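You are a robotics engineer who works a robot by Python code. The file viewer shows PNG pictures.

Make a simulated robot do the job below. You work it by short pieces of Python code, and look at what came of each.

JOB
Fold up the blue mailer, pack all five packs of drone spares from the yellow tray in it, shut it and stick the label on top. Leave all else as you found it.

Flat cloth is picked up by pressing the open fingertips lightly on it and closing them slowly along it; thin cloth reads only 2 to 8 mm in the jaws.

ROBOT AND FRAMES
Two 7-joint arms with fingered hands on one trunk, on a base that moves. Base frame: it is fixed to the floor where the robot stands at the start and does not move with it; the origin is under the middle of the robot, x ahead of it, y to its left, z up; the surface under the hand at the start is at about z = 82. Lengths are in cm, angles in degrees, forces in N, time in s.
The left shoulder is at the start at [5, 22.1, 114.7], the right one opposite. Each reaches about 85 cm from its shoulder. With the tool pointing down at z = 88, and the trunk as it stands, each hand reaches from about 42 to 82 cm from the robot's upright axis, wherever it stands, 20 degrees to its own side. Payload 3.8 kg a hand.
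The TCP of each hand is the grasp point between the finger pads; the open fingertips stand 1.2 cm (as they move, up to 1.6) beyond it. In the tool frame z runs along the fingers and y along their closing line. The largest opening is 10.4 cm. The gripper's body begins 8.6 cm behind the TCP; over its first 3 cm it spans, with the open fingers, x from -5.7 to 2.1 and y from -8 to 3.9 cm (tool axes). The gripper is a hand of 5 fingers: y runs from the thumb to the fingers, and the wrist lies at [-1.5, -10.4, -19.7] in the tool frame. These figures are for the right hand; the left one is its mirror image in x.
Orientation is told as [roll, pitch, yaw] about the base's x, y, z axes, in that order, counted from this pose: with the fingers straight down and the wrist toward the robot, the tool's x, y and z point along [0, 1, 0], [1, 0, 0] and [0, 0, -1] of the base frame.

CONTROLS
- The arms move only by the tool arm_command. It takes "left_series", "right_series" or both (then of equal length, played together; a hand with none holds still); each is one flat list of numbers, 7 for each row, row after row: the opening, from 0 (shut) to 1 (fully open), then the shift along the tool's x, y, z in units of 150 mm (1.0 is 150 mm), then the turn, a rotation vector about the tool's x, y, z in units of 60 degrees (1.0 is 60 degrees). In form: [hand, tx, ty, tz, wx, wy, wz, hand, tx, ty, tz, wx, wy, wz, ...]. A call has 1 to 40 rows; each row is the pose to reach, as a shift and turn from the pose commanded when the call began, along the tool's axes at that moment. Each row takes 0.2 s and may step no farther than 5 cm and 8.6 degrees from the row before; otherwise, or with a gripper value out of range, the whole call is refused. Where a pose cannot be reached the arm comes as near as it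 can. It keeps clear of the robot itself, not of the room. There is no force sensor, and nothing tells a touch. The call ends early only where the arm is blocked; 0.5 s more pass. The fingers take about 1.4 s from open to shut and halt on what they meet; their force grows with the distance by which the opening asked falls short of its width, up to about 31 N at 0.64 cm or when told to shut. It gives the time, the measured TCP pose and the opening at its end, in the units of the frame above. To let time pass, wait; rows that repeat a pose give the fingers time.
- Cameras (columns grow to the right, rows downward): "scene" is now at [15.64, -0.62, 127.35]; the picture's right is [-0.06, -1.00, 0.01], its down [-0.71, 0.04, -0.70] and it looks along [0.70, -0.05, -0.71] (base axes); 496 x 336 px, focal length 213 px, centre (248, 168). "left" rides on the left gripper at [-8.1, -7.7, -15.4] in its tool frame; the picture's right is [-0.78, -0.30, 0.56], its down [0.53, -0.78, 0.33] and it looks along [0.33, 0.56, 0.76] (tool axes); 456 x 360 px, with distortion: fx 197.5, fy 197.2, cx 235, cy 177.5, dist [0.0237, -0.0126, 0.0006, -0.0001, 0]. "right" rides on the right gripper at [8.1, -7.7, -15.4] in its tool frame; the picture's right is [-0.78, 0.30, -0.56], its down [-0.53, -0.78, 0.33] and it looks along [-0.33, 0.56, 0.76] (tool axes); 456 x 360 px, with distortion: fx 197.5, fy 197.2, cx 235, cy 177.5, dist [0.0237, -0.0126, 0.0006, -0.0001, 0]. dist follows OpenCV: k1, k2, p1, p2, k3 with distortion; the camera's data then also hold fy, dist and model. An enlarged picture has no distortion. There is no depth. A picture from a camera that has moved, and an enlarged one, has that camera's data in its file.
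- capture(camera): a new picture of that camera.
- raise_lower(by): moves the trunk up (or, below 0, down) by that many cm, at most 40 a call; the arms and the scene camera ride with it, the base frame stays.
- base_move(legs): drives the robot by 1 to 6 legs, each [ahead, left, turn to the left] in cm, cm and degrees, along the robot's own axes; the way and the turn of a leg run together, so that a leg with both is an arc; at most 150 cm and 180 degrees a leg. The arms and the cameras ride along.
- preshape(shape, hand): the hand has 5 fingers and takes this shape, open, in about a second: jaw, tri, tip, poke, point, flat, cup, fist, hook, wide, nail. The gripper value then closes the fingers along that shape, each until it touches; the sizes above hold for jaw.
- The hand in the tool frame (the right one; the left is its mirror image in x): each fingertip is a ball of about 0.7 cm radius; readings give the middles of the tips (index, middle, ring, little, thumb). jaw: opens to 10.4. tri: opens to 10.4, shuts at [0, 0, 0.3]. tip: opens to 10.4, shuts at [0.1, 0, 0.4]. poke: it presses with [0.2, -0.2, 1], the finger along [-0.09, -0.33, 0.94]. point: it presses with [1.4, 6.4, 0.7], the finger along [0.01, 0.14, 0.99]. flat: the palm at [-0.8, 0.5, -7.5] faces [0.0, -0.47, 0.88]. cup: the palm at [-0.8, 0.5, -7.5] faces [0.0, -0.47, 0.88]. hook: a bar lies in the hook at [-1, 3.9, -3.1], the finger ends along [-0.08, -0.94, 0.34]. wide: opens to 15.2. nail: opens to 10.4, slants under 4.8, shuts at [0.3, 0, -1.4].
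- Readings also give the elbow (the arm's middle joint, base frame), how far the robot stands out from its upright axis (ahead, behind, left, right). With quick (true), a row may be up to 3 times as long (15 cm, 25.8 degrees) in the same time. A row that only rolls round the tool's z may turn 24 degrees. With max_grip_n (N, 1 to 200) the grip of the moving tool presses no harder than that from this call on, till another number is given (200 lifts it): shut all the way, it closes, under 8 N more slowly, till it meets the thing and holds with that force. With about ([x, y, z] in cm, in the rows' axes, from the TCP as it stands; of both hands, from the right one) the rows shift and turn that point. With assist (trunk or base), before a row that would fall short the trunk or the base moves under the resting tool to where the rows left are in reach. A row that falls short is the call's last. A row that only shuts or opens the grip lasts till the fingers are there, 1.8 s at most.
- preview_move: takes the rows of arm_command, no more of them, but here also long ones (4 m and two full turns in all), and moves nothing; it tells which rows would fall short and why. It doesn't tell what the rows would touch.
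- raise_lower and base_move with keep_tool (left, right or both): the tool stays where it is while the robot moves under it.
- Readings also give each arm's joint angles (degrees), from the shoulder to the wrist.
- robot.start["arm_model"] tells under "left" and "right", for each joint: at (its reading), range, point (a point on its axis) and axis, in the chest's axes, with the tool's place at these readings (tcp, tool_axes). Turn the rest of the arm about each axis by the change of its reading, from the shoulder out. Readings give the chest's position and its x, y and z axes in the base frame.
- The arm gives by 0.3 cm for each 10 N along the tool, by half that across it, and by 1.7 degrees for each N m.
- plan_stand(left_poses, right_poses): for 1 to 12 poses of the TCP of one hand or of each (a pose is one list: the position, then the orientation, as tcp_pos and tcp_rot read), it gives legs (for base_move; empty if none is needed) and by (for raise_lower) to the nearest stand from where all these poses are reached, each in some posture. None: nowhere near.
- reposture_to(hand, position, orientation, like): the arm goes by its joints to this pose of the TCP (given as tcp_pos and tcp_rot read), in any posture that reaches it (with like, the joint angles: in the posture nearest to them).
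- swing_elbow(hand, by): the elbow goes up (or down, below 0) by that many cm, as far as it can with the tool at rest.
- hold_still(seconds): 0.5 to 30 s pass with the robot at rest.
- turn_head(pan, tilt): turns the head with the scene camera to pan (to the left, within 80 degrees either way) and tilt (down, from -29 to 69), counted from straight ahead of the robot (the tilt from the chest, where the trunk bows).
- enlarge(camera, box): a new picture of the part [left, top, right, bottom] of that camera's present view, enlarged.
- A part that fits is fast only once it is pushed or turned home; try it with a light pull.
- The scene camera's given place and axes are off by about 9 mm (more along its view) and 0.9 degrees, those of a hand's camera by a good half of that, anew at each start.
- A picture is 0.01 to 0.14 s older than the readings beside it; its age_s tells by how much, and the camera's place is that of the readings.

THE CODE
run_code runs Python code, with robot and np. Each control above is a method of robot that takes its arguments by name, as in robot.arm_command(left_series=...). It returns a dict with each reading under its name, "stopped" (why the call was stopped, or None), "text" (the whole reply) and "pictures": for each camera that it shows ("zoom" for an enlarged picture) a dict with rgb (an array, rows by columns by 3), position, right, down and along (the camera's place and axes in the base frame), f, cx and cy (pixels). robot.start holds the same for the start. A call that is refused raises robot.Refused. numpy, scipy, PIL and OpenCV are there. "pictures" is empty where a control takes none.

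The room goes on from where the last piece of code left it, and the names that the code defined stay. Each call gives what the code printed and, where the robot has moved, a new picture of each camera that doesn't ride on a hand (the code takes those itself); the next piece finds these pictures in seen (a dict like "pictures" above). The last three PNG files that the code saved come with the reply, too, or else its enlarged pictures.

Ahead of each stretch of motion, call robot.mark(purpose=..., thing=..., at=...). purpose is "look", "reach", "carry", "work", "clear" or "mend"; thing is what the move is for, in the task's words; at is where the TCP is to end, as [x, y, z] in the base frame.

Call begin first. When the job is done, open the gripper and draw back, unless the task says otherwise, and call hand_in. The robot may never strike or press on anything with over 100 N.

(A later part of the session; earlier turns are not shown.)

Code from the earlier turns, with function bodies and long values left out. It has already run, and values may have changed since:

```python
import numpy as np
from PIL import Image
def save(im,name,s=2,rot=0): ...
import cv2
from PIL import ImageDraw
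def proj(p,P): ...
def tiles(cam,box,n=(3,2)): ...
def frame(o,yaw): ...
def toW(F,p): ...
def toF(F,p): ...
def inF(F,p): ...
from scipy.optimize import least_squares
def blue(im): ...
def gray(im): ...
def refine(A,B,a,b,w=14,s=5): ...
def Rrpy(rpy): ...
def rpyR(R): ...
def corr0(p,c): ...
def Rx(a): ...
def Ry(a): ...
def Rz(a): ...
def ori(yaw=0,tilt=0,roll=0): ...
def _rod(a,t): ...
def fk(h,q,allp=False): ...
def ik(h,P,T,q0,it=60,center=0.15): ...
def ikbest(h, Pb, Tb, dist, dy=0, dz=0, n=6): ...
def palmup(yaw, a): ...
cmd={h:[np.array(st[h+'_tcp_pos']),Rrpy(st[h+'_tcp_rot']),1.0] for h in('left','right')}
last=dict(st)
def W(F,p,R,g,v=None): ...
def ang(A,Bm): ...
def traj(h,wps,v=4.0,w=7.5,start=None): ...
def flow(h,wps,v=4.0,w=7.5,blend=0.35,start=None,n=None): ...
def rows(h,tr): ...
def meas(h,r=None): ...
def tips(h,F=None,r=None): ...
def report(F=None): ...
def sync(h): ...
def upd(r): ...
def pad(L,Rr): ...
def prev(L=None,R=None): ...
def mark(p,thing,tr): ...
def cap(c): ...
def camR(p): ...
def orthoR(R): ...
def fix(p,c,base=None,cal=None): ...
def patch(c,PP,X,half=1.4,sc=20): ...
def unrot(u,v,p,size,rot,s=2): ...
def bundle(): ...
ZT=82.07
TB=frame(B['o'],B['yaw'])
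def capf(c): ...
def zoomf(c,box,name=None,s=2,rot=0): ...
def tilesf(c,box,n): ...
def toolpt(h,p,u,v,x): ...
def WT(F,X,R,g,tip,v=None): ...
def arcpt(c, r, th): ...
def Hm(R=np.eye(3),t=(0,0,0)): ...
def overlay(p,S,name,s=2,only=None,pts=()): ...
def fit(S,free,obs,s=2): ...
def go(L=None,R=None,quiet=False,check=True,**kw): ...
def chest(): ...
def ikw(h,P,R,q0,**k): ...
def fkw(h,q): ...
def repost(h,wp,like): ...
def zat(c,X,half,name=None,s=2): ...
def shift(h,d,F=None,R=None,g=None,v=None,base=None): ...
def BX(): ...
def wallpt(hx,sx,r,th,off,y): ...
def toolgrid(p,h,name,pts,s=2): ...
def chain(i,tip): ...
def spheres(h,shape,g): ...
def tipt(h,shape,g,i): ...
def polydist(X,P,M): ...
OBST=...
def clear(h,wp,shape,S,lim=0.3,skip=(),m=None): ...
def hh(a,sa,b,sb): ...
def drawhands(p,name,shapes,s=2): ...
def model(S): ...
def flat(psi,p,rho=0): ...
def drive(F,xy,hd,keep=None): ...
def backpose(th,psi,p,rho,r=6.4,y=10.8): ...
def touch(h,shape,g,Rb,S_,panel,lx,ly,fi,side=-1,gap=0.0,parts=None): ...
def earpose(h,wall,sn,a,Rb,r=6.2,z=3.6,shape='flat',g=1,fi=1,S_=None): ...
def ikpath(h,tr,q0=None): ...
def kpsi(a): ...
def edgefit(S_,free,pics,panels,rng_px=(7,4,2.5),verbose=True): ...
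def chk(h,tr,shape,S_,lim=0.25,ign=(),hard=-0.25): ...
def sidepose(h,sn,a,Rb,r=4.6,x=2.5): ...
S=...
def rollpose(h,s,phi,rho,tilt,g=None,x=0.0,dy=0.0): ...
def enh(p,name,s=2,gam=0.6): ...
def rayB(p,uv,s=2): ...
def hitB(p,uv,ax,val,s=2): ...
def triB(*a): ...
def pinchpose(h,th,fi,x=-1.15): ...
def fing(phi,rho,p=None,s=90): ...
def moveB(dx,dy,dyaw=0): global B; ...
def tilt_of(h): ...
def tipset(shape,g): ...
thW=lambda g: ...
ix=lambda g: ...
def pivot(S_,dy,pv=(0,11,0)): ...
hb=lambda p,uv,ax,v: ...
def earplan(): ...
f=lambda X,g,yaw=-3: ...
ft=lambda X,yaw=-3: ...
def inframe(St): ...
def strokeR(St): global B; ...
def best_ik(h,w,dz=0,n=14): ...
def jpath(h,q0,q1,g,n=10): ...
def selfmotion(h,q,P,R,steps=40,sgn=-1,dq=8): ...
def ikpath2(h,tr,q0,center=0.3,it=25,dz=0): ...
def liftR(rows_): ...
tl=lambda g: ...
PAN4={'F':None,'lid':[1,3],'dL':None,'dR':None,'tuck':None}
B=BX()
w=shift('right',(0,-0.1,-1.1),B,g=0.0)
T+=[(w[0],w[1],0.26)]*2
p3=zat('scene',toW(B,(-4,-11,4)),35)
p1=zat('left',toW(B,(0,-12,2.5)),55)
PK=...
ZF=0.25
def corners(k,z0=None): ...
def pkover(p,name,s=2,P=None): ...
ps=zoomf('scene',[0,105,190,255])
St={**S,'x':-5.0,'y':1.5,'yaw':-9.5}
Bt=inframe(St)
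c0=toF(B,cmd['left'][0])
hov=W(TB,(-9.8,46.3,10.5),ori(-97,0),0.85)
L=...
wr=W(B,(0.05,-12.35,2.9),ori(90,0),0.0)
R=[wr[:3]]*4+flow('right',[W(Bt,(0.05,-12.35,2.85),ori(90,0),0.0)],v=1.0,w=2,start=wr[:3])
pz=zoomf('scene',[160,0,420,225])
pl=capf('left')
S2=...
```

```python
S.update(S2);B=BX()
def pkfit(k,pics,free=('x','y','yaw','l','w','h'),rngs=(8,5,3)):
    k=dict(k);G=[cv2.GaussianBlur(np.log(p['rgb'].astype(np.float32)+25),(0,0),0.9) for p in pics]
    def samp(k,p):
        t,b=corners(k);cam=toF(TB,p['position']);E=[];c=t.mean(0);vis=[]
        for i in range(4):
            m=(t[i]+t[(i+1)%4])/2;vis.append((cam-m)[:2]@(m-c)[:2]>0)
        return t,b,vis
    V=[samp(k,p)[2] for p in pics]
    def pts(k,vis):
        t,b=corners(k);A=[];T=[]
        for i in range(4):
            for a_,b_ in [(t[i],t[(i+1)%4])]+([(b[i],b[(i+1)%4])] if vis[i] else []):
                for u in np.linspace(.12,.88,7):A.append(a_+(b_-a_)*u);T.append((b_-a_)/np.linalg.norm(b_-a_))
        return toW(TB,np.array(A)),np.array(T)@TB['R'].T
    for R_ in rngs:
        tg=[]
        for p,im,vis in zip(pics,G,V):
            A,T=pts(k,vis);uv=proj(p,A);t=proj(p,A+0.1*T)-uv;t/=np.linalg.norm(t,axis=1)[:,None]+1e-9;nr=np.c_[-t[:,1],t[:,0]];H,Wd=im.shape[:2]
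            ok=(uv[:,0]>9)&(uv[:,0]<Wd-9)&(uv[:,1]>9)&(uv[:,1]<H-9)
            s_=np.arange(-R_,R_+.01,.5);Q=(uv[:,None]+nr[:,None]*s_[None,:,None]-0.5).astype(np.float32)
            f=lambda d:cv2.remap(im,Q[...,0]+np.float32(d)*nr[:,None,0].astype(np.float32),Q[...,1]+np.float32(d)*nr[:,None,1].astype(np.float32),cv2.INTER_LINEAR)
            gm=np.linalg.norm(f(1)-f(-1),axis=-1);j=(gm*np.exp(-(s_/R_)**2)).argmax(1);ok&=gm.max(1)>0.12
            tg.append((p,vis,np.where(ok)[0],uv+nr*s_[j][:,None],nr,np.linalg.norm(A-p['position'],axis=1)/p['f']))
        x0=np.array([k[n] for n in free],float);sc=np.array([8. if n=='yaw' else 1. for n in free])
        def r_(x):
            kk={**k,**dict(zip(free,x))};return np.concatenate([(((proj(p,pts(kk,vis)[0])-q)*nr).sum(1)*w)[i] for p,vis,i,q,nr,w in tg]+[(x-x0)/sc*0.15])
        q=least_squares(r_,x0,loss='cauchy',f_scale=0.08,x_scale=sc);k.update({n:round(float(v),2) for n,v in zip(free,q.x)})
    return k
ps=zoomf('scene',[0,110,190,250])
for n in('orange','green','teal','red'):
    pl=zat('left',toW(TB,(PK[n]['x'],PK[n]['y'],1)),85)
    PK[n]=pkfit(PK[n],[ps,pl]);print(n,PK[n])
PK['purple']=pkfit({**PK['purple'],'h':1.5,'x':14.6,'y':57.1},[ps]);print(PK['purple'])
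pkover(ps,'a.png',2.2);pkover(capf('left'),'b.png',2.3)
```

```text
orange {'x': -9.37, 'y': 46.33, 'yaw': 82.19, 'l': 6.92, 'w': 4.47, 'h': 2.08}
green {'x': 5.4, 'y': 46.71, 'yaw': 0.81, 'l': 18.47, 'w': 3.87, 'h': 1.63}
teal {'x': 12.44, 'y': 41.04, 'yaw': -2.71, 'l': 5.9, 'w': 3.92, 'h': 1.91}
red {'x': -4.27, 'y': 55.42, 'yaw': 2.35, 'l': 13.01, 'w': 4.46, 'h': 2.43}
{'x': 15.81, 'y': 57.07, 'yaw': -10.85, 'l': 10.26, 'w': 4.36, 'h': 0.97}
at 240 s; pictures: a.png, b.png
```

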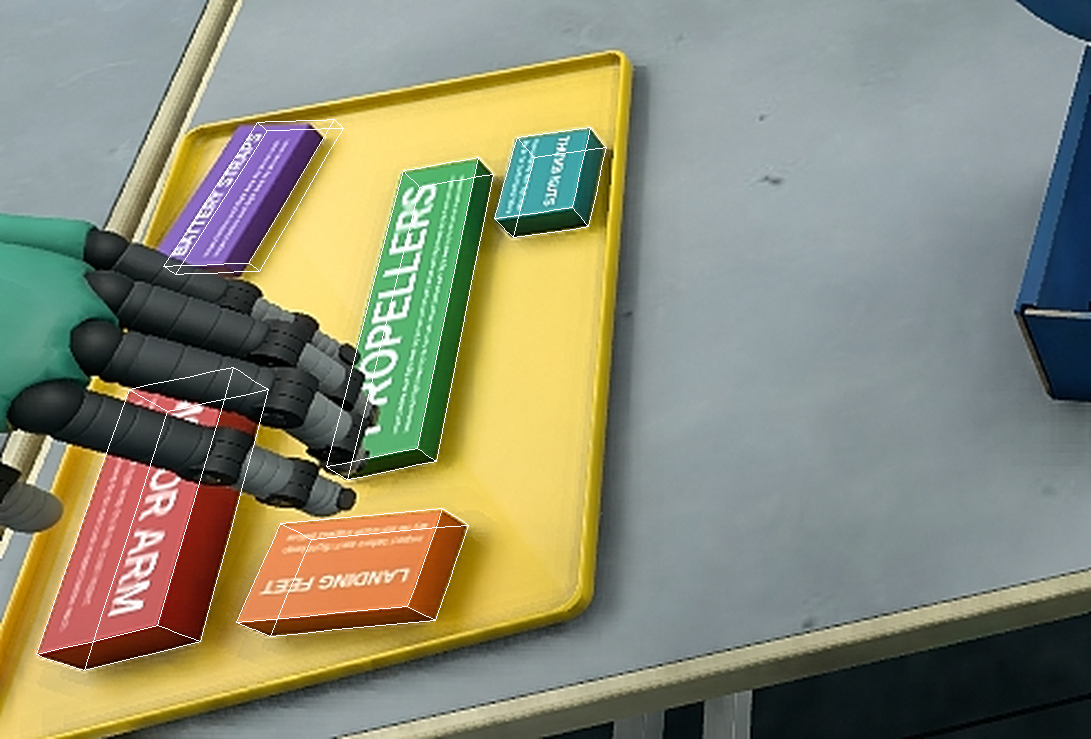

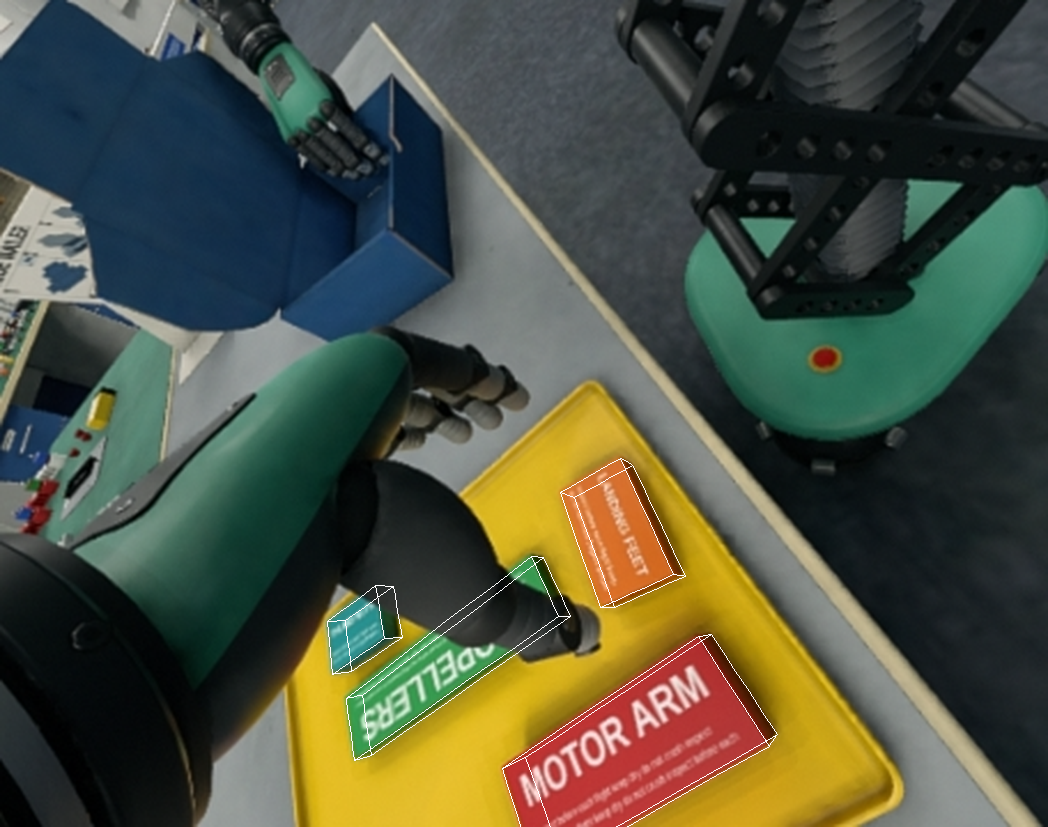

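```python
for n in PK: OBST.pop(n,None)
OBST['tray']=((-14,35.3,0),(22,61,ZF))
def pkclear(h,w,P=None,skip=(),shape='jaw',lim=0.5):
    nm,C_,r=spheres(h,shape,w[2]);X=toF(TB,w[0]+C_@w[1].T);o=[]
    for n,k in (P or PK).items():
        if n in skip: continue
        z0=k.get('z0',ZF);Y=(X-[k['x'],k['y'],(z0+k['h'])/2])@Rz(k['yaw']);q=np.abs(Y)-[k['l']/2,k['w']/2,(k['h']-z0)/2]
        d=np.linalg.norm(np.maximum(q,0),axis=1)+np.minimum(q.max(1),0)-r;i=d.argmin()
        if d[i]<lim:o.append((round(float(d[i]),1),nm[i],n))
    return o
def grasp(n,across='w',off=-0.7,z=1.65,extra=1.8,tilt=0):
    k=PK[n];yaw=k['yaw']-90 if across=='w' else k['yaw']-180;wd=k[across]
    c=np.array([k['x'],k['y'],z])+Rz(yaw)@[0,off,0]
    return W(TB,c,ori(yaw,tilt),(wd+extra)/10.4),dict(yaw=yaw,off=off,z=z,wd=wd,across=across,tilt=tilt)
def placepose(n,G,xy,hyaw,zfloor,g=0.0):
    c=np.array([xy[0],xy[1],zfloor+G['z']-PK[n].get('z0',ZF)-0.05])+Rz(hyaw)@[0,G['off'],0]
    return W(B,c,ori(hyaw,G['tilt']),g)
def placed(n,G,xy,hyaw,zfloor):
    k=dict(PK[n]);t=k['h']-k.get('z0',ZF);c=toF(TB,toW(B,(xy[0],xy[1],0)));k.update(x=float(c[0]),y=float(c[1]),yaw=k['yaw']-G['yaw']+hyaw+S['yaw'],z0=zfloor,h=zfloor+t);return k
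gw,G=grasp('orange','l',extra=1.6);print(G,pkclear('left',gw,lim=1.0),clear('left',gw,'jaw',S,0.5))
pw=placepose('orange',G,(-3.7,4.0),-90,0.2,(G['wd']+1.1)/10.4);print(clear('left',pw,'jaw',S,1.5))
t=tips('right',B);print(t.round(2));ymid=(t[4,1]+np.mean(t[:3,1]))/2;print(ymid)
L=flow('left',[(gw[0]+[0,0,4],gw[1],gw[2]),gw],v=2.2,w=5)
c0=toF(B,cmd['right'][0]);tr_=lambda g:tipt('right','jaw',g,4);Rp=ori(90,12)
R=[(cmd['right'][0],cmd['right'][1],0.27)]*2
R+=flow('right',[W(B,(c0[0],-12.4,10.6),ori(92,4),0.27),WT(B,(0,-12.3,9.9),Rp,0.06,tr_(.06))],v=3,w=5,blend=0.15,start=R[-1])
chk('right',R[1:],'jaw',S,0.4,hard=-0.3)
mark('reach','pack of landing feet',L);go(L,R,quiet=True)
L=[(gw[0],gw[1],0.0)]*4
R=traj('right',[WT(B,(0,-12.3,7.75),Rp,0.06,tr_(.06))],v=0.55)
go(L,R,quiet=True,max_grip_n=14);report(B);print(tips('right',B).round(2));print(tips('left',TB).round(2))
p3=zat('scene',toW(B,(-2,-11,4)),30);enh(p3,'a.png')
pl=zat('left',toW(TB,(-9.4,46.3,1.5)),80);save(pl['rgb'],'b.png',1.6)
```

```text
{'yaw': -97.81, 'off': -0.7, 'z': 1.65, 'wd': 6.92, 'across': 'l', 'tilt': 0} [(0.6, 'thumb2', 'red'), (0.8, 'indexT', 'orange')] [(0.3, 'middleT', 'tray')]
[(0.3, 'indexT', 'base+'), (0.3, 'middleT', 'base+'), (0.4, 'thumbT', 'base+'), (0.5, 'middleT', 'table'), (0.7, 'ringT', 'base+'), (1.1, 'middle2', 'base+'), (1.3, 'index2', 'base+'), (1.5, 'thumb2', 'base+')]
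[[ -0.59 -11.66   2.61]
 [  1.14 -11.49   2.77]
 [  2.86 -11.42   3.15]
 [  4.28 -11.41   4.31]
 [  0.07 -13.28   2.74]]
-12.405241883761388
right 7 rows; close: []
left tcp [-20.37  41.12   1.6 ] off [-0.14  0.07 -0.05] 0.0deg w 6.31 q [46, 102, -74, 103, -44, 59, 73]
right tcp [ 1.000e-02 -1.145e+01  9.300e+00] off [ 0.01 -0.17  1.03] 0.4deg w 0.72 q [29, 28, -15, 104, 78, -90, -54]
[[ -0.46 -10.4    9.09]
 [  1.12 -10.36   9.1 ]
 [  2.76 -10.37   9.41]
 [  4.26 -10.38  10.8 ]
 [  0.03 -12.17   8.93]]
[[-11.33  42.88   1.21]
 [ -9.64  42.55   1.21]
 [ -7.85  42.32   1.62]
 [ -6.39  42.36   2.87]
 [ -9.64  50.66   1.25]]
at 244 s; pictures: scene, a.png, b.png
```

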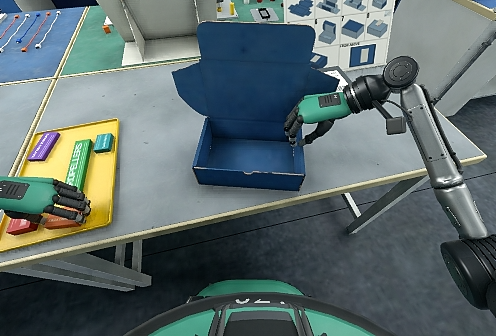

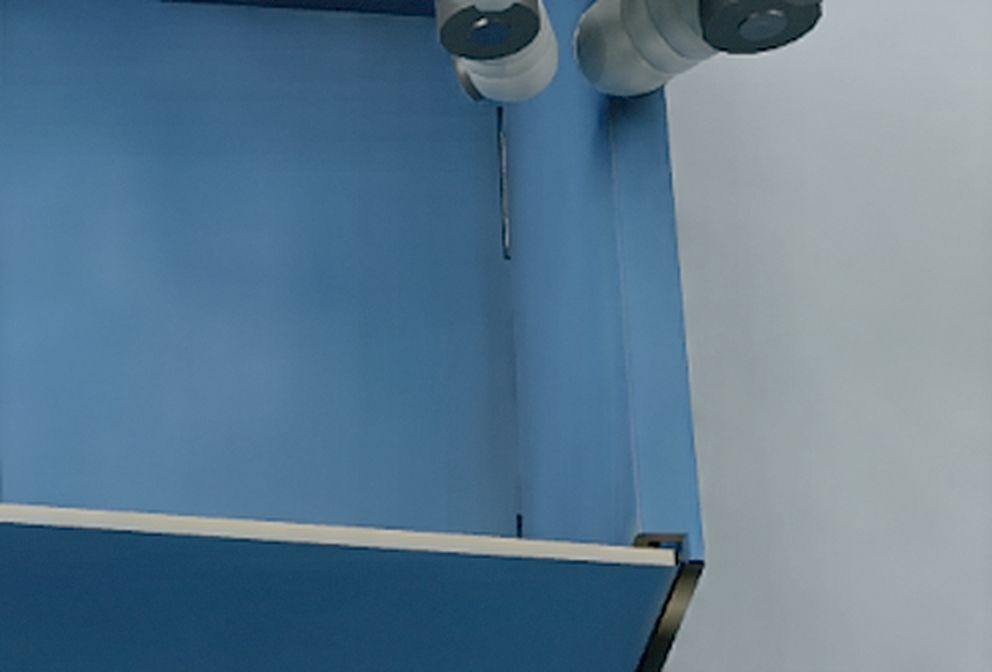

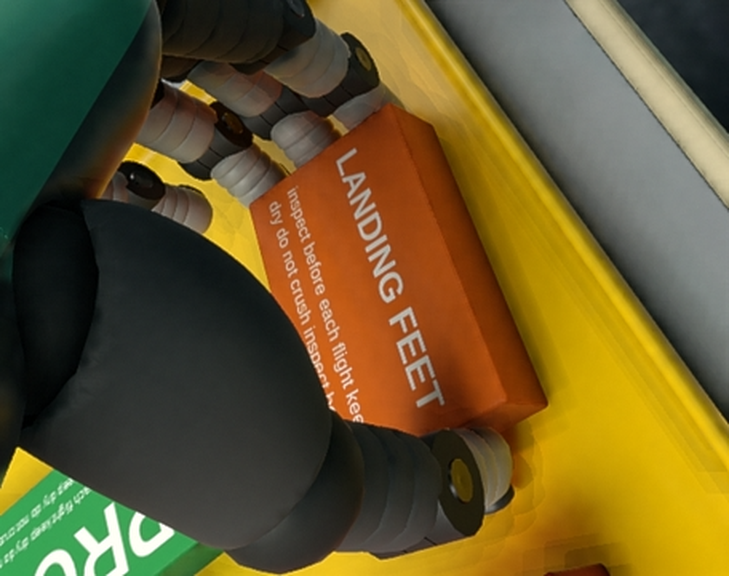

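```python
def carry(pw,zc=12.0,via=None):
    c0=cmd['left'];up=lambda w,z:(np.array([w[0][0],w[0][1],ZT+z]),w[1],0.0)
    T=flow('left',[up(c0,zc+0.5)]+(via or [])+[up(pw,zc),(pw[0]+[0,0,1.0],pw[1],0.0)],v=3.5,w=7,blend=0.3)
    return T+traj('left',[(pw[0],pw[1],0.0)],v=0.55,start=T[-1])
def heldclear(n,G,T):
    """lowest clearance of the held pack's bottom over the box's walls on the way"""
    k=PK[n];l,w=(k['l'],k['w']) if G['across']=='w' else (k['w'],k['l'])
    pts=np.array([[sx*w/2,-G['off']+t*l/2,-(G['z']-ZF)] for sx in(-1,1) for t in np.linspace(-1,1,9)])@ori(0,G['tilt']);o=[]
    m=model(S)
    for i,wp in enumerate(T):
        X=toF(TB,wp[0]+pts@wp[1].T)
        d=min((polydist(X,P,M)[0].min(),nm) for nm,(P,M) in m.items() if not nm.startswith(('slot','base')))
        if d[0]<1.2:o.append((i,round(float(d[0]),1),d[1]))
    return o
pw=placepose('orange',G,(-3.7,4.0),-90,0.2)
L=carry(pw,via=[W(B,(-6,20,12.8),ori(-87,0),0.0)])
print(heldclear('orange',G,L));gh=6.4/10.4
chk('left',[(w[0],w[1],gh) for w in L[2:-2]],'jaw',S,1.0)
R=flow('right',[WT(B,(0,-12.6,11),Rp,0.06,tr_(.06)),WT(B,(-1.5,-20,12),Rp,0.06,tr_(.06))],v=2.5,blend=0.2)
mark('carry','pack of landing feet',L);go(L,R,quiet=True);report(B)
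pz=zoomf('scene',[170,95,330,205]);save(pz['rgb'],'a.png',2)
pl=capf('left');save(pl['rgb'],'b.png',1.6)
pr=zat('right',toW(B,(0,-12,4)),120);enh(pr,'c.png',1.6)
```

```text
[]
left 17 rows; close: []
left tcp [-4.53  4.06  1.59] off [-0.13  0.06  0.04] 0.1deg w 6.51 q [56, 42, -67, 101, -93, 63, 133]
right tcp [ -1.29 -19.01  12.5 ] off [ 0.21 -0.04 -0.02] 0.1deg w 0.77 q [25, 36, -4, 107, 87, -96, -55]
at 249 s; pictures: scene, a.png, b.png, c.png
```

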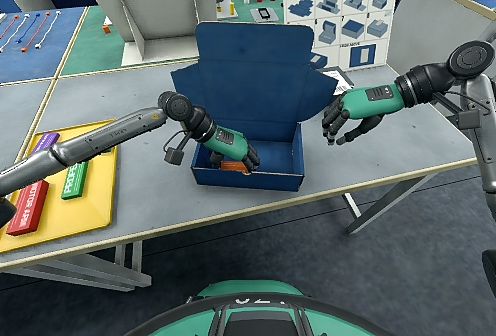

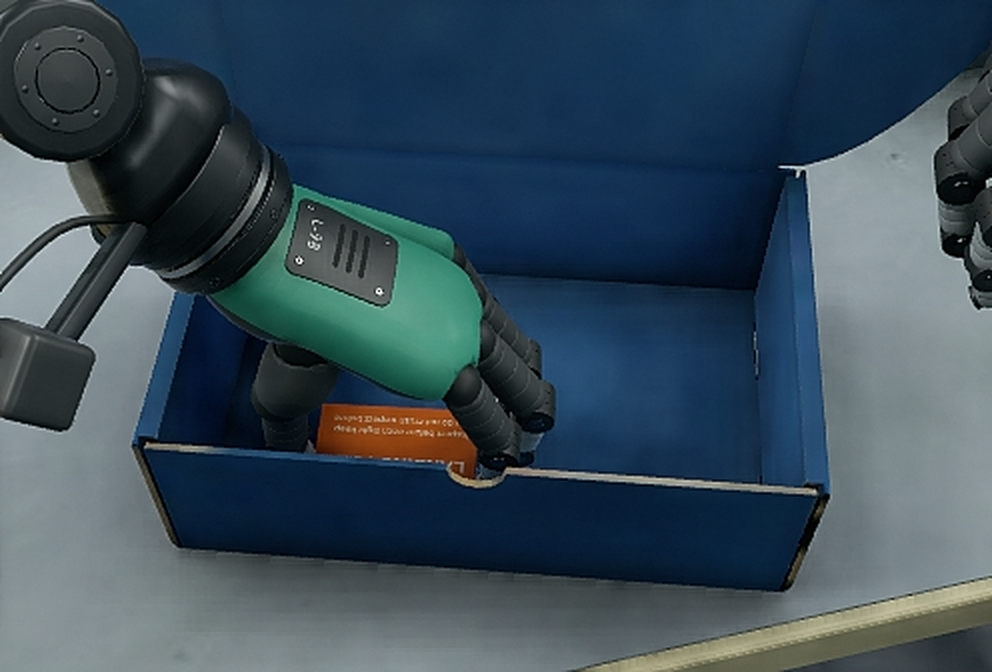

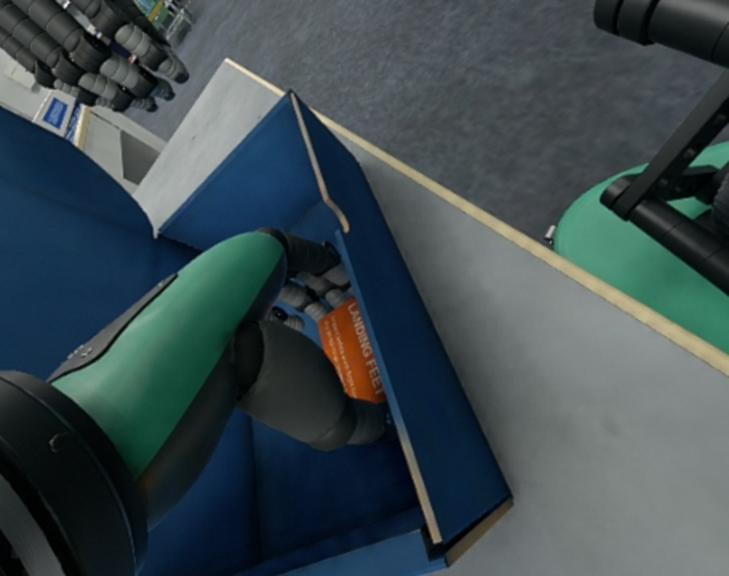

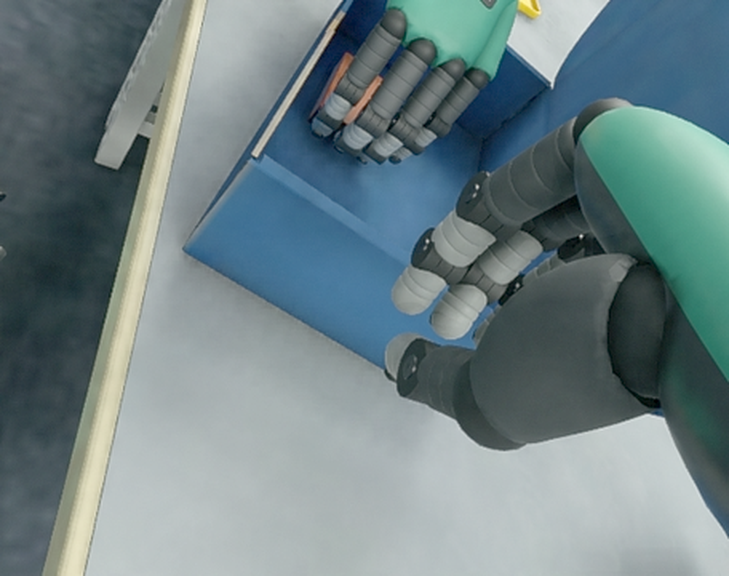

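```python
PK['orange']=placed('orange',G,(-3.8,4.05),-90,0.2)
def release_to(gw,wd,zc=11.5,via=None):
    c0=cmd['left'];g1=(wd+1.0)/10.4;st=(c0[0],c0[1],g1)
    T1=[st]*2
    up=lambda w,z,g:(np.array([w[0][0],w[0][1],ZT+z]),w[1],g)
    T2=flow('left',[up(st,zc+1,g1)]+(via or [])+[up(gw,zc-3.5,gw[2]),(gw[0]+[0,0,1.2],gw[1],gw[2])],v=4,w=7,blend=0.3,start=st)
    T2+=traj('left',[gw],v=0.7,start=T2[-1])
    return T1,T2
wd0=G['wd']
gw,G=grasp('green','w',off=-0.8,extra=2.0);print(G,pkclear('left',gw,lim=1.0))
T1,T2=release_to(gw,wd0,via=[W(B,(-5.5,22,12.5),ori(-82,0),0.65)])
chk('left',T2[1:-2],'jaw',S,1.0);print([(i,pkclear('left',w,lim=0.3)) for i,w in enumerate(T2) if pkclear('left',w,lim=0.3)])
mark('clear','pack of landing feet',T1);go(T1,None,quiet=True)
mark('reach','pack of propellers',T2);go(T2+[(gw[0],gw[1],0.0)]*4,None,quiet=True);report(TB);print(tips('left',TB).round(2))
pl=capf('left');pkover(pl,'a.png',2.2)
pz=zoomf('scene',[170,95,330,205]);pkover(pz,'b.png',2)
```

```text
{'yaw': -89.19, 'off': -0.8, 'z': 1.65, 'wd': 3.87, 'across': 'w', 'tilt': 0} [(1.0, 'middleT', 'green'), (0.8, 'littleT', 'teal')]
left 15 rows; close: []
[]
left tcp [ 4.45 46.8   1.69] off [-0.15  0.1   0.04] 0.1deg w 3.21 q [47, 76, -55, 71, -58, 73, 85]
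right tcp [-10.45 -16.54  12.5 ] off [ 0.18 -0.09 -0.02] 0.1deg w 0.77 q [25, 36, -4, 107, 87, -96, -55]
[[ 3.86 44.49  1.27]
 [ 5.51 44.45  1.24]
 [ 7.23 44.63  1.69]
 [ 8.83 44.95  2.87]
 [ 4.34 49.43  1.36]]
at 257 s; pictures: scene, a.png, b.png
```

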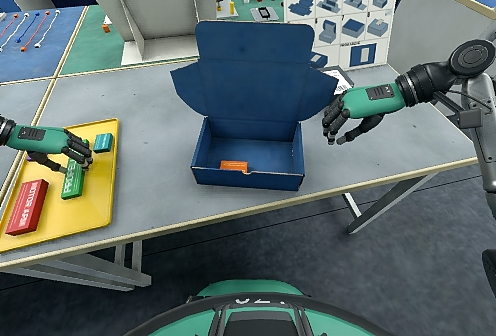

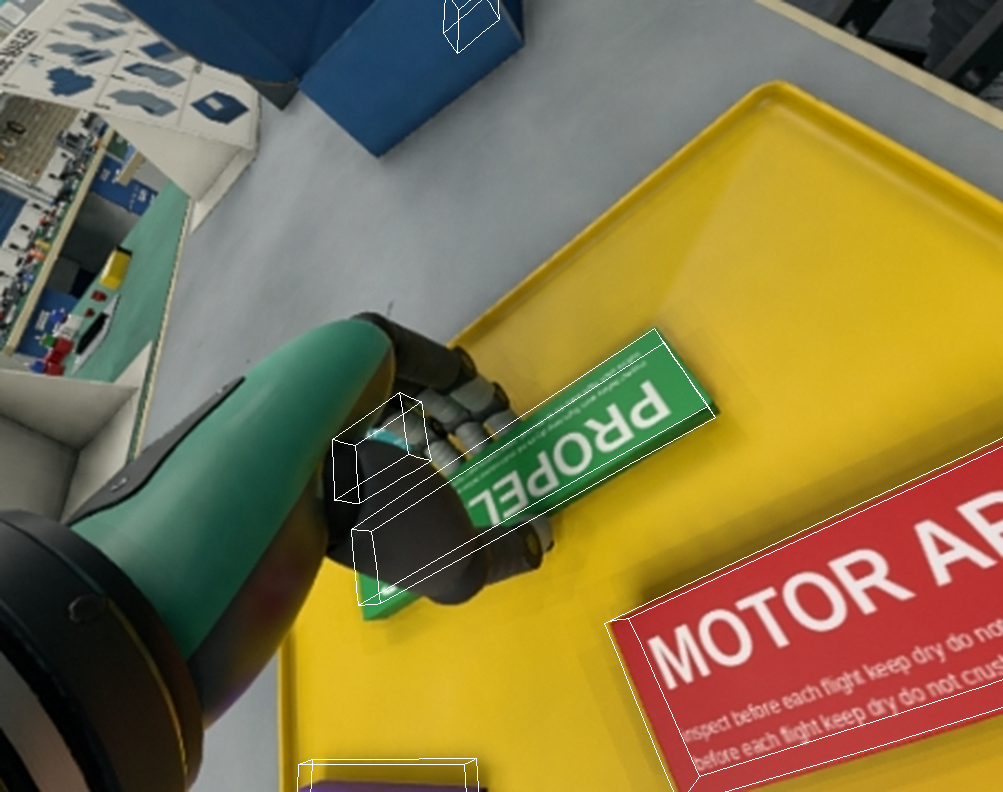

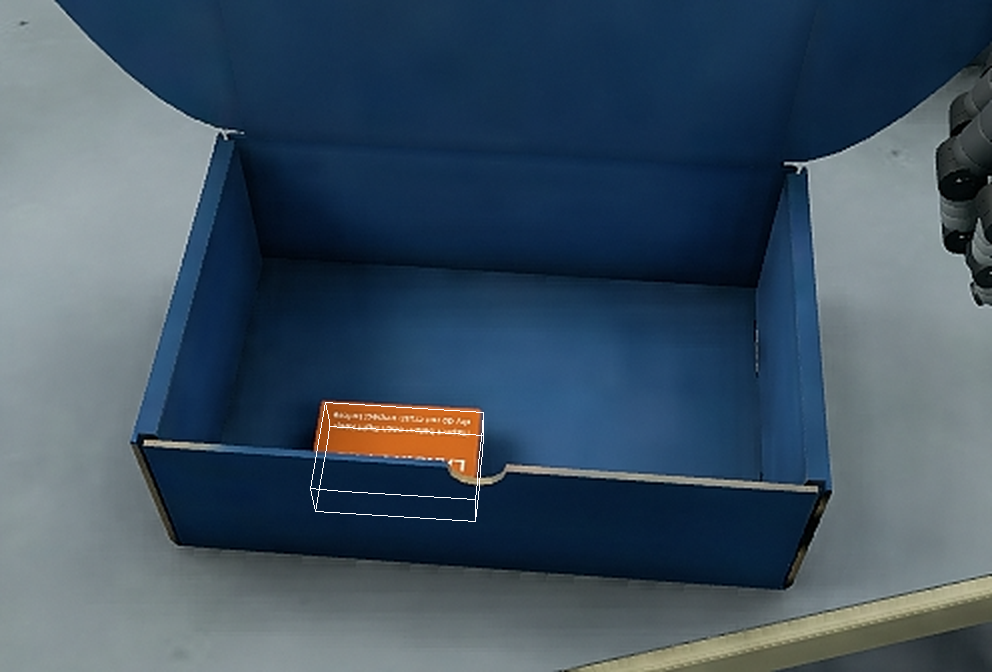

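```python
pw=placepose('green',G,(2.0,0.0),-2,0.2)
print(clear('left',(pw[0],pw[1],4.9/10.4),'jaw',S,1.5),pkclear('left',(pw[0],pw[1],4.9/10.4),skip=('green',),lim=1.2))
L=carry(pw,via=[W(B,(-3,28,12.8),ori(-38,0),0.0),W(B,(0,12,12.8),ori(-8,0),0.0)])
print(heldclear('green',G,L));chk('left',[(w[0],w[1],0.36) for w in L[2:-2]],'jaw',S,1.2)
print(min(hh(w,'jaw',cmd['right'],'jaw') for w in L))
mark('carry','pack of propellers',L);go(L,None,quiet=True);report(B)
PK['green']=placed('green',G,(2.0,0.0),0,0.2)
ps=zoomf('scene',[20,110,130,190]);save(ps['rgb'],'a.png',2)
pl=capf('left');pkover(pl,'b.png',1.8)
pr=zat('right',toW(B,(0,0,2)),110);pkover(pr,'c.png',1.8)
```

```text
[(0.0, 'middle1', 'K+'), (0.3, 'indexT', 'base+'), (0.3, 'middleT', 'base+'), (0.3, 'thumbT', 'base+'), (0.5, 'middleT', 'table'), (0.6, 'ring1', 'K+'), (0.7, 'middle2', 'K+'), (0.7, 'ringT', 'base+'), (0.8, 'middle0', 'K+'), (0.9, 'ring2', 'K+'), (1.0, 'index1', 'K+'), (1.0, 'middle2', 'base+'), (1.1, 'middle0', 'lid+'), (1.2, 'index2', 'base+'), (1.3, 'index2', 'K+'), (1.3, 'ring0', 'K+'), (1.4, 'ring0', 'lid+'), (1.4, 'thumb2', 'base+')] [(0.5, 'thumb2', 'orange')]
[]
left 19 rows; close: [(14, (1.0, 'middle1', 'lid+')), (15, (0.6, 'middle1', 'lid+')), (16, (0.5, 'middle1', 'lid+')), (17, (0.4, 'middle1', 'K+')), (18, (0.3, 'middle1', 'K+'))]
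(6.0, 'cam', 'index1')
Traceback (most recent call last):
  File "code149", line 6, in <module>
    mark('carry','pack of propellers',L);go(L,None,quiet=True);report(B)
                                         ~~^^^^^^^^^^^^^^^^^^^
  File "code31", line 7, in go
    if 'every row is in reach' not in pv['text']: raise RuntimeError('NOT MOVED: '+pv['text'][:700])
                                                  ^^^^^^^^^^^^^^^^^^^^^^^^^^^^^^^^^^^^^^^^^^^^^^^^^^
RuntimeError: NOT MOVED: left hand would fall short: row 13, 14, 15, 16, 17, 18, 19, 20, 21, 22, 23 (row 13: joint 5, 7 at its end (1 is at the shoulder); short by 1.2 cm and 2.0 degrees; another posture of the arm reaches the last pose; with assist the robot looks for a place from which the rows are in reach)
left fingertips at the last pose, as now bent (base frame): [[58.8, -22.4, 83.2], [59.8, -21.0, 83.2], [60.8, -19.6, 83.6], [61.5, -18.2, 84.8], [55.2, -19.0, 83.3]]
at 257 s; pictures: scene
```

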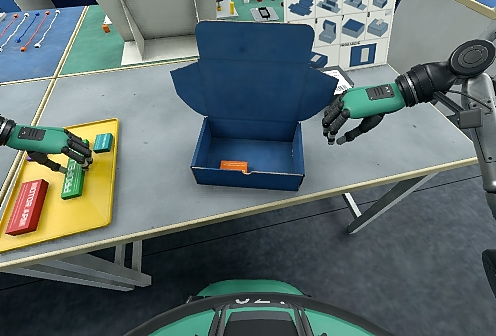

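```python
pw=placepose('green',G,(1.6,0.0),-2,0.2)
print(best_ik('left',pw,0,12))
c,Cm=chest();res=[]
for up_ in(10,14):
  ws=shift('left',(-2,0,up_),TB);o,qs=ikpath('left',traj('left',[ws],v=2))
  for pos,yaw in(((-4,24,15),-20),((-4,14,15),-8),((-2,6,15),-4),((-8,20,17),-10)):
    w=W(B,pos,ori(yaw,0),0.36)
    for seed in([50,50,-60,100,20,-70,0],[30,70,-40,100,0,-60,0],[70,30,-70,105,40,-90,20]):
        q,e,mg,_=ik('left',Cm.T@(w[0]-c),Cm.T@w[1],seed,it=20,center=0.02)
        if e>0.3 or q[5]>0: continue
        jp=jpath('left',qs,q,0.36,8);Ps=np.array([x[0] for x in jp]);ln=np.linalg.norm(np.diff(Ps,axis=0),axis=1).sum()
        ends=[toF(TB,x[0]+x[1]@np.array([s*9.3+0.8,0,1.0])) for x in jp for s in(-1,1)]
        m=model(S);de=min(polydist(np.array(ends),P,M)[0].min() for P,M in m.values())
        cl=min([k[0] for x in jp for k in clear('left',x,'jaw',S,8)]+[8]);tl_=max(np.degrees(np.arccos(-x[1][2,2])) for x in jp)
        res.append((round(ln),cl,round(de,1),round(min(e_[2] for e_ in ends),1),round(tl_),round(mg),up_,pos,yaw,q.round().astype(int).tolist()))
for r_ in sorted(res)[:24]:print(r_)
```

```text
[(35, [59, 27, -77, 106, 23, -80, 70])]
code150:14: RuntimeWarning: invalid value encountered in arccos
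  cl=min([k[0] for x in jp for k in clear('left',x,'jaw',S,8)]+[8]);tl_=max(np.degrees(np.arccos(-x[1][2,2])) for x in jp)
(53, 6.9, np.float64(3.7), np.float64(10.1), 55, 15, 10, (-4, 24, 15), -20, [50, 82, -46, 129, 71, -58, 23])
(53, 7.0, np.float64(3.7), np.float64(10.1), 55, 15, 10, (-4, 24, 15), -20, [39, 80, -35, 129, 70, -60, 22])
(54, 7.0, np.float64(3.7), np.float64(10.1), 56, 15, 10, (-4, 24, 15), -20, [29, 76, -23, 129, 68, -64, 21])
(54, 7.0, np.float64(4.6), np.float64(14.0), 58, 15, 14, (-4, 24, 15), -20, [50, 82, -46, 129, 71, -58, 23])
(55, 7.0, np.float64(4.6), np.float64(14.0), 59, 15, 14, (-4, 24, 15), -20, [39, 80, -35, 129, 70, -60, 22])
(56, 5.3, np.float64(4.5), np.float64(10.1), 54, 3, 10, (-8, 20, 17), -10, [51, 81, -44, 141, 61, -69, 46])
(56, 7.0, np.float64(4.5), np.float64(14.0), 60, 15, 14, (-4, 24, 15), -20, [29, 76, -23, 129, 68, -64, 21])
(57, 5.3, np.float64(4.2), np.float64(10.1), 55, 3, 10, (-8, 20, 17), -10, [38, 78, -31, 141, 60, -72, 45])
(57, 5.3, np.float64(5.0), np.float64(15.0), 57, 3, 14, (-8, 20, 17), -10, [51, 81, -44, 141, 61, -69, 46])
(58, 5.1, np.float64(3.7), np.float64(10.1), 56, 3, 10, (-8, 20, 17), -10, [29, 73, -21, 141, 58, -77, 42])
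(58, 5.2, np.float64(4.9), np.float64(15.0), 58, 3, 14, (-8, 20, 17), -10, [38, 78, -31, 141, 60, -72, 45])
(59, -0.5, np.float64(0.8), np.float64(10.1), 54, 10, 10, (-4, 14, 15), -8, [55, 59, -52, 134, 48, -82, 52])
(59, 5.1, np.float64(4.7), np.float64(15.0), 59, 3, 14, (-8, 20, 17), -10, [29, 73, -21, 141, 58, -77, 42])
(60, -0.6, np.float64(1.2), np.float64(10.1), 55, 10, 10, (-4, 14, 15), -8, [44, 54, -40, 134, 44, -87, 47])
(61, -0.7, np.float64(-0.0), np.float64(10.1), 57, 10, 10, (-4, 14, 15), -8, [36, 46, -31, 134, 39, -93, 40])
(61, -0.7, np.float64(1.7), np.float64(14.0), 59, 10, 14, (-4, 14, 15), -8, [44, 54, -40, 134, 44, -87, 47])
(61, -0.5, np.float64(1.1), np.float64(14.0), 57, 10, 14, (-4, 14, 15), -8, [55, 59, -52, 134, 48, -82, 52])
(63, -0.9, np.float64(2.4), np.float64(14.0), 61, 10, 14, (-4, 14, 15), -8, [36, 46, -31, 134, 39, -93, 40])
(66, -1.0, np.float64(0.4), np.float64(10.1), 54, 18, 10, (-2, 6, 15), -4, [61, 40, -60, 126, 38, -94, 61])
(66, -0.9, np.float64(1.1), np.float64(9.7), 58, 11, 10, (-2, 6, 15), -4, [42, 26, -41, 126, 23, -104, 44])
(66, -0.9, np.float64(1.1), np.float64(10.1), 56, 16, 10, (-2, 6, 15), -4, [50, 33, -49, 126, 31, -99, 53])
(67, -0.9, np.float64(0.6), np.float64(14.0), 58, 18, 14, (-2, 6, 15), -4, [61, 40, -60, 126, 38, -94, 61])
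(67, -0.9, np.float64(0.7), np.float64(14.0), 59, 16, 14, (-2, 6, 15), -4, [50, 33, -49, 126, 31, -99, 53])
(68, -1.1, np.float64(0.7), np.float64(14.0), 61, 11, 14, (-2, 6, 15), -4, [42, 26, -41, 126, 23, -104, 44])
at 257 s; pictures: none, as the robot has not moved
```

```python
robot.mark(purpose='carry',thing='pack of propellers',at=[float(x) for x in np.round(pw[0],1)])
go(flow('left',[shift('left',(0,0,3),TB),shift('left',(-2,0,12),TB)],v=3.5,blend=0.2),None,quiet=True)
w=W(B,(-4,24,15),ori(-20,0),0.0);c,Cm=chest()
q,e,mg,_=ik('left',Cm.T@(w[0]-c),Cm.T@w[1],[45,78,-40,129,70,-60,22],it=12,center=0.0)
repost('left',w,q)
pl=capf('left');save(pl['rgb'],'a.png',1.8)
L=flow('left',[W(B,(-0.5,9,13),ori(-6,0),0.0),W(B,(1.2,-0.8,12.3),ori(-2,0),0.0),(pw[0]+[0,0,1.0],pw[1],0.0)],v=3.5,w=7,blend=0.3)
L+=traj('left',[pw],v=0.55,start=L[-1])
print(heldclear('green',G,L));chk('left',[(w[0],w[1],0.36) for w in L[:-2]],'jaw',S,1.0);prev(L,None)
```

```text
Traceback (most recent call last):
  File "code151", line 5, in <module>
    repost('left',w,q)
    ~~~~~~^^^^^^^^^^^^
  File "code39", line 2, in repost
    r=upd(robot.reposture_to(hand=h,position=[float(x) for x in wp[0]],orientation=[float(x) for x in rpyR(wp[1])],like=[float(x) for x in like]))
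          ~~~~~~~~~~~~~~~~~~^^^^^^^^^^^^^^^^^^^^^^^^^^^^^^^^^^^^^^^^^^^^^^^^^^^^^^^^^^^^^^^^^^^^^^^^^^^^^^^^^^^^^^^^^^^^^^^^^^^^^^^^^^^^^^^^^^^^^
Refused: it found no way there; nothing moved
at 258 s; pictures: scene
```

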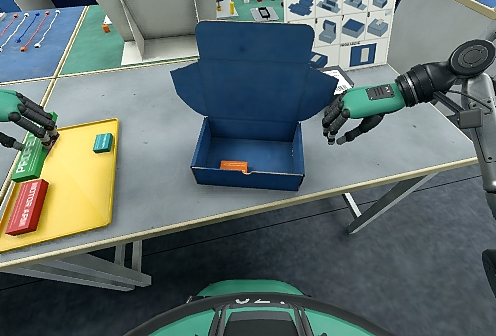

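```python
qs=np.array(last['left_joint angles']);print(qs,q.round())
jp=jpath('left',qs,q,0.0,12);Ps=np.array([x[0] for x in jp]);d=(Ps[-1]-Ps[0]);d/=np.linalg.norm(d)
print(np.linalg.norm(np.cross(Ps-Ps[0],d),axis=1).round(), toF(TB,Ps).round())
def straight(h,P,yaw,q0,tilts=range(0,80,5),rolls=range(-40,41,5)):
    """hand attitude at P (box frame) nearest to a straight wrist with the present elbow"""
    best=[]
    for t in tilts:
        for ro in rolls:
            w=W(B,P,ori(yaw,t,ro),0.0);qq,e,mg,_=ik(h,Cm.T@(w[0]-c),Cm.T@w[1],q0,it=10,center=0.0)
            if e<0.5:best.append((abs(round(qq[5])),t,ro,qq.round().astype(int).tolist()))
    return sorted(best)[:4]
for P,yaw in(((-6,34,14),-55),((-6,30,14),-40),((-4,28,14),-30)):
    print(P,yaw,straight('left',P,yaw,qs,range(10,70,10),range(-30,31,10)))
```

```text
[ 51.9  87.5 -49.9  84.5 -54.6  80.7  95.9] [ 44.  81. -40. 129.  70. -59.  23.]
[ 0.  5.  9. 14. 17. 20. 22. 22. 20. 17. 13.  7.  0.] [[ 2. 47. 14.]
 [ 6. 41. 16.]
 [ 9. 36. 20.]
 [11. 32. 23.]
 [13. 29. 27.]
 [15. 28. 29.]
 [16. 28. 30.]
 [17. 28. 30.]
 [16. 28. 28.]
 [15. 27. 25.]
 [11. 26. 21.]
 [ 6. 26. 18.]
 [ 0. 25. 15.]]
(-6, 34, 14) -55 [(17, 10, 30, [46, 109, -60, 126, -50, 17, 96]), (24, 20, 30, [59, 107, -76, 121, -19, 24, 61]), (29, 10, 20, [46, 105, -57, 121, -49, 29, 103]), (31, 20, 20, [52, 105, -67, 116, -23, 31, 74])]
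(-6, 30, 14) -40 [(5, 20, 20, [38, 110, -56, 132, -46, 5, 108]), (7, 20, 30, [29, 113, -52, 136, -46, -7, 100]), (7, 30, 30, [85, 109, -105, 132, -11, 7, 52]), (12, 30, 20, [73, 107, -92, 128, -7, 12, 60])]
(-4, 28, 14) -30 [(0, 30, 10, [62, 103, -81, 130, -24, 0, 93]), (1, 40, 30, [124, 113, -143, 132, -7, 1, 40]), (4, 40, 20, [117, 110, -136, 130, 9, 4, 37]), (7, 30, 0, [61, 102, -79, 126, -12, 7, 91])]
at 258 s; pictures: none, as the robot has not moved
```

```python
res=[]
for pos,yaw,tl_ in(((-1,25,17),-20,12),((0,25,18),-20,20),((-2,22,18),-15,20),((0,27,18),-25,20),((-2,24,17),-10,25)):
    w=W(B,pos,ori(yaw,tl_),0.36)
    for seed in([45,78,-40,125,70,-50,22],[45,95,-50,125,70,-35,10]):
        q,e,mg,_=ik('left',Cm.T@(w[0]-c),Cm.T@w[1],seed,it=12,center=0.0)
        if e>0.3 or q[5]>0: continue
        jp=jpath('left',qs,q,0.36,10);Ps=np.array([x[0] for x in jp]);d=(Ps[-1]-Ps[0]);d/=np.linalg.norm(d);dev=np.linalg.norm(np.cross(Ps-Ps[0],d),axis=1).max()
        ends=[toF(TB,x[0]+x[1]@np.array([s*9.3+0.8,0,1.0])) for x in jp for s in(-1,1)]
        de=min(polydist(np.array(ends),P,M)[0].min() for P,M in model(S).values())
        cl=min([k[0] for x in jp for k in clear('left',x,'jaw',S,8)]+[8])
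        print(round(dev,1),cl,round(de,1),round(mg),pos,yaw,tl_,q.round().astype(int).tolist())
```

```text
17.6 7.3 4.6 16 (-1, 25, 17) -20 12 [41, 87, -40, 128, 68, -42, 23]
17.5 7.3 4.6 16 (-1, 25, 17) -20 12 [48, 87, -46, 128, 68, -42, 24]
13.9 7.0 5.6 15 (0, 25, 18) -20 20 [38, 91, -40, 129, 61, -30, 29]
13.9 7.0 5.6 15 (0, 25, 18) -20 20 [47, 91, -49, 129, 61, -30, 29]
13.4 5.2 6.5 6 (-2, 22, 18) -15 20 [38, 90, -40, 138, 44, -38, 50]
13.3 5.2 6.5 6 (-2, 22, 18) -15 20 [48, 90, -50, 138, 44, -38, 50]
15.5 8 7.1 19 (0, 27, 18) -25 20 [38, 94, -40, 125, 82, -25, 7]
15.6 8 7.0 19 (0, 27, 18) -25 20 [47, 93, -49, 125, 82, -25, 7]
9.2 6.1 8.2 5 (-2, 24, 17) -10 25 [36, 95, -45, 139, 23, -34, 70]
9.4 6.0 8.0 5 (-2, 24, 17) -10 25 [49, 94, -57, 139, 24, -34, 68]
at 258 s; pictures: none, as the robot has not moved
```

```python
w=W(B,(0,25,18),ori(-20,20),0.0)
repost('left',w,[44,91,-46,129,61,-30,29])
L=flow('left',[W(B,(0.3,9,14),ori(-6,4),0.0),W(B,(1.2,-0.8,12.3),ori(-2,0),0.0),(pw[0]+[0,0,1.0],pw[1],0.0)],v=3.5,w=7,blend=0.3)
L+=traj('left',[pw],v=0.55,start=L[-1])
print(heldclear('green',G,L));chk('left',[(w[0],w[1],0.36) for w in L[:-2]],'jaw',S,1.0)
pl=capf('left');save(pl['rgb'],'a.png',1.8)
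ps=zoomf('scene',[10,105,130,190])
prev(L,None)
```

```text
Traceback (most recent call last):
  File "code154", line 2, in <module>
    repost('left',w,[44,91,-46,129,61,-30,29])
    ~~~~~~^^^^^^^^^^^^^^^^^^^^^^^^^^^^^^^^^^^^
  File "code39", line 2, in repost
    r=upd(robot.reposture_to(hand=h,position=[float(x) for x in wp[0]],orientation=[float(x) for x in rpyR(wp[1])],like=[float(x) for x in like]))
          ~~~~~~~~~~~~~~~~~~^^^^^^^^^^^^^^^^^^^^^^^^^^^^^^^^^^^^^^^^^^^^^^^^^^^^^^^^^^^^^^^^^^^^^^^^^^^^^^^^^^^^^^^^^^^^^^^^^^^^^^^^^^^^^^^^^^^^^
Refused: it found no way there; nothing moved
at 258 s; pictures: scene
```

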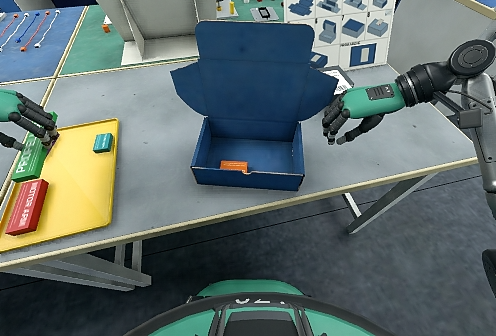

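```python
def pv(L=None,R=None):
    a={h+'_series':rows(h,t) for h,t in(('left',L),('right',R)) if t}
    return robot.preview_move(**a)['text'].split('\n')[0][:200]
CAND={}
for P,yaw,tl_,ro in(((-4,28,15),-30,30,10),((-4,28,15),-30,38,15),((-5,32,15),-40,25,25),((-5,32,15),-40,35,30),((-4,28,15),-30,45,20),((-4,28,15),-30,22,5),((-3,26,16),-20,35,5)):
    L=flow('left',[W(B,P,ori(yaw,tl_,ro),0.0),W(B,(0.3,9,14),ori(-4,6),0.0),W(B,(1.2,-0.8,12.3),ori(-2,0),0.0),(pw[0]+[0,0,1.0],pw[1],0.0)],v=3.5,w=7,blend=0.3)
    L+=traj('left',[pw],v=0.55,start=L[-1]);CAND[(P,yaw,tl_,ro)]=L
    print(P,yaw,tl_,ro,len(L),heldclear('green',G,L),pv(L))
```

```text
(-4, 28, 15) -30 30 10 22 [] every row is in reach
(-4, 28, 15) -30 38 15 23 [] every row is in reach
(-5, 32, 15) -40 25 25 22 [] left hand would fall short: row 16, 17, 18, 19, 20, 21, 22 (row 16: joint 1, 2 at its end (1 is at the shoulder); short by 1.2 cm and 1.0 degrees; another posture of the arm reaches the last pose; wit
(-5, 32, 15) -40 35 30 24 [] every row is in reach
(-4, 28, 15) -30 45 20 25 [] every row is in reach
(-4, 28, 15) -30 22 5 21 [] left hand would fall short: row 15, 16, 17, 18, 19, 20, 21 (row 15: joint 1, 2 at its end (1 is at the shoulder); short by 1.2 cm and 1.0 degrees; another posture of the arm reaches the last pose; wit
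(-3, 26, 16) -20 35 5 23 [] every row is in reach
at 258 s; pictures: scene
```

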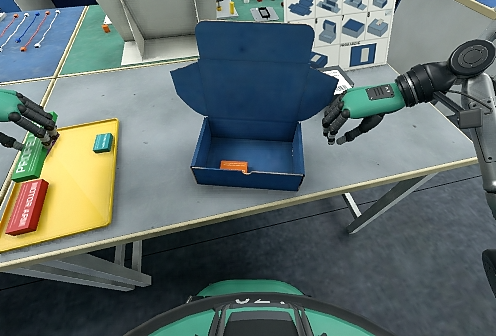

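```python
L=CAND[((-4,28,15),-30,38,15)]
chk('left',[(w[0],w[1],0.36) for w in L[:-2]],'jaw',S,1.0)
mark('carry','pack of propellers',L);go(L,None,quiet=True);report(B)
PK['green']=placed('green',G,(1.6,0.0),0,0.2)
ps=zoomf('scene',[10,105,130,190]);save(ps['rgb'],'a.png',2)
pl=capf('left');pkover(pl,'b.png',1.8)
pr=zat('right',toW(B,(0,0,2)),110);pkover(pr,'c.png',1.8)
```

```text
left 21 rows; close: [(19, (0.8, 'middle1', 'K+')), (20, (0.7, 'middle1', 'K+'))]
left tcp [ 1.57 -0.74  1.64] off [-0.01  0.06  0.09] 0.1deg w 3.16 q [90, 25, -110, 106, 38, -67, 92]
right tcp [ -1.33 -19.04  12.49] off [ 0.17 -0.07 -0.03] 0.1deg w 0.77 q [25, 36, -4, 107, 88, -96, -55]
at 263 s; pictures: scene, a.png, b.png, c.png
```

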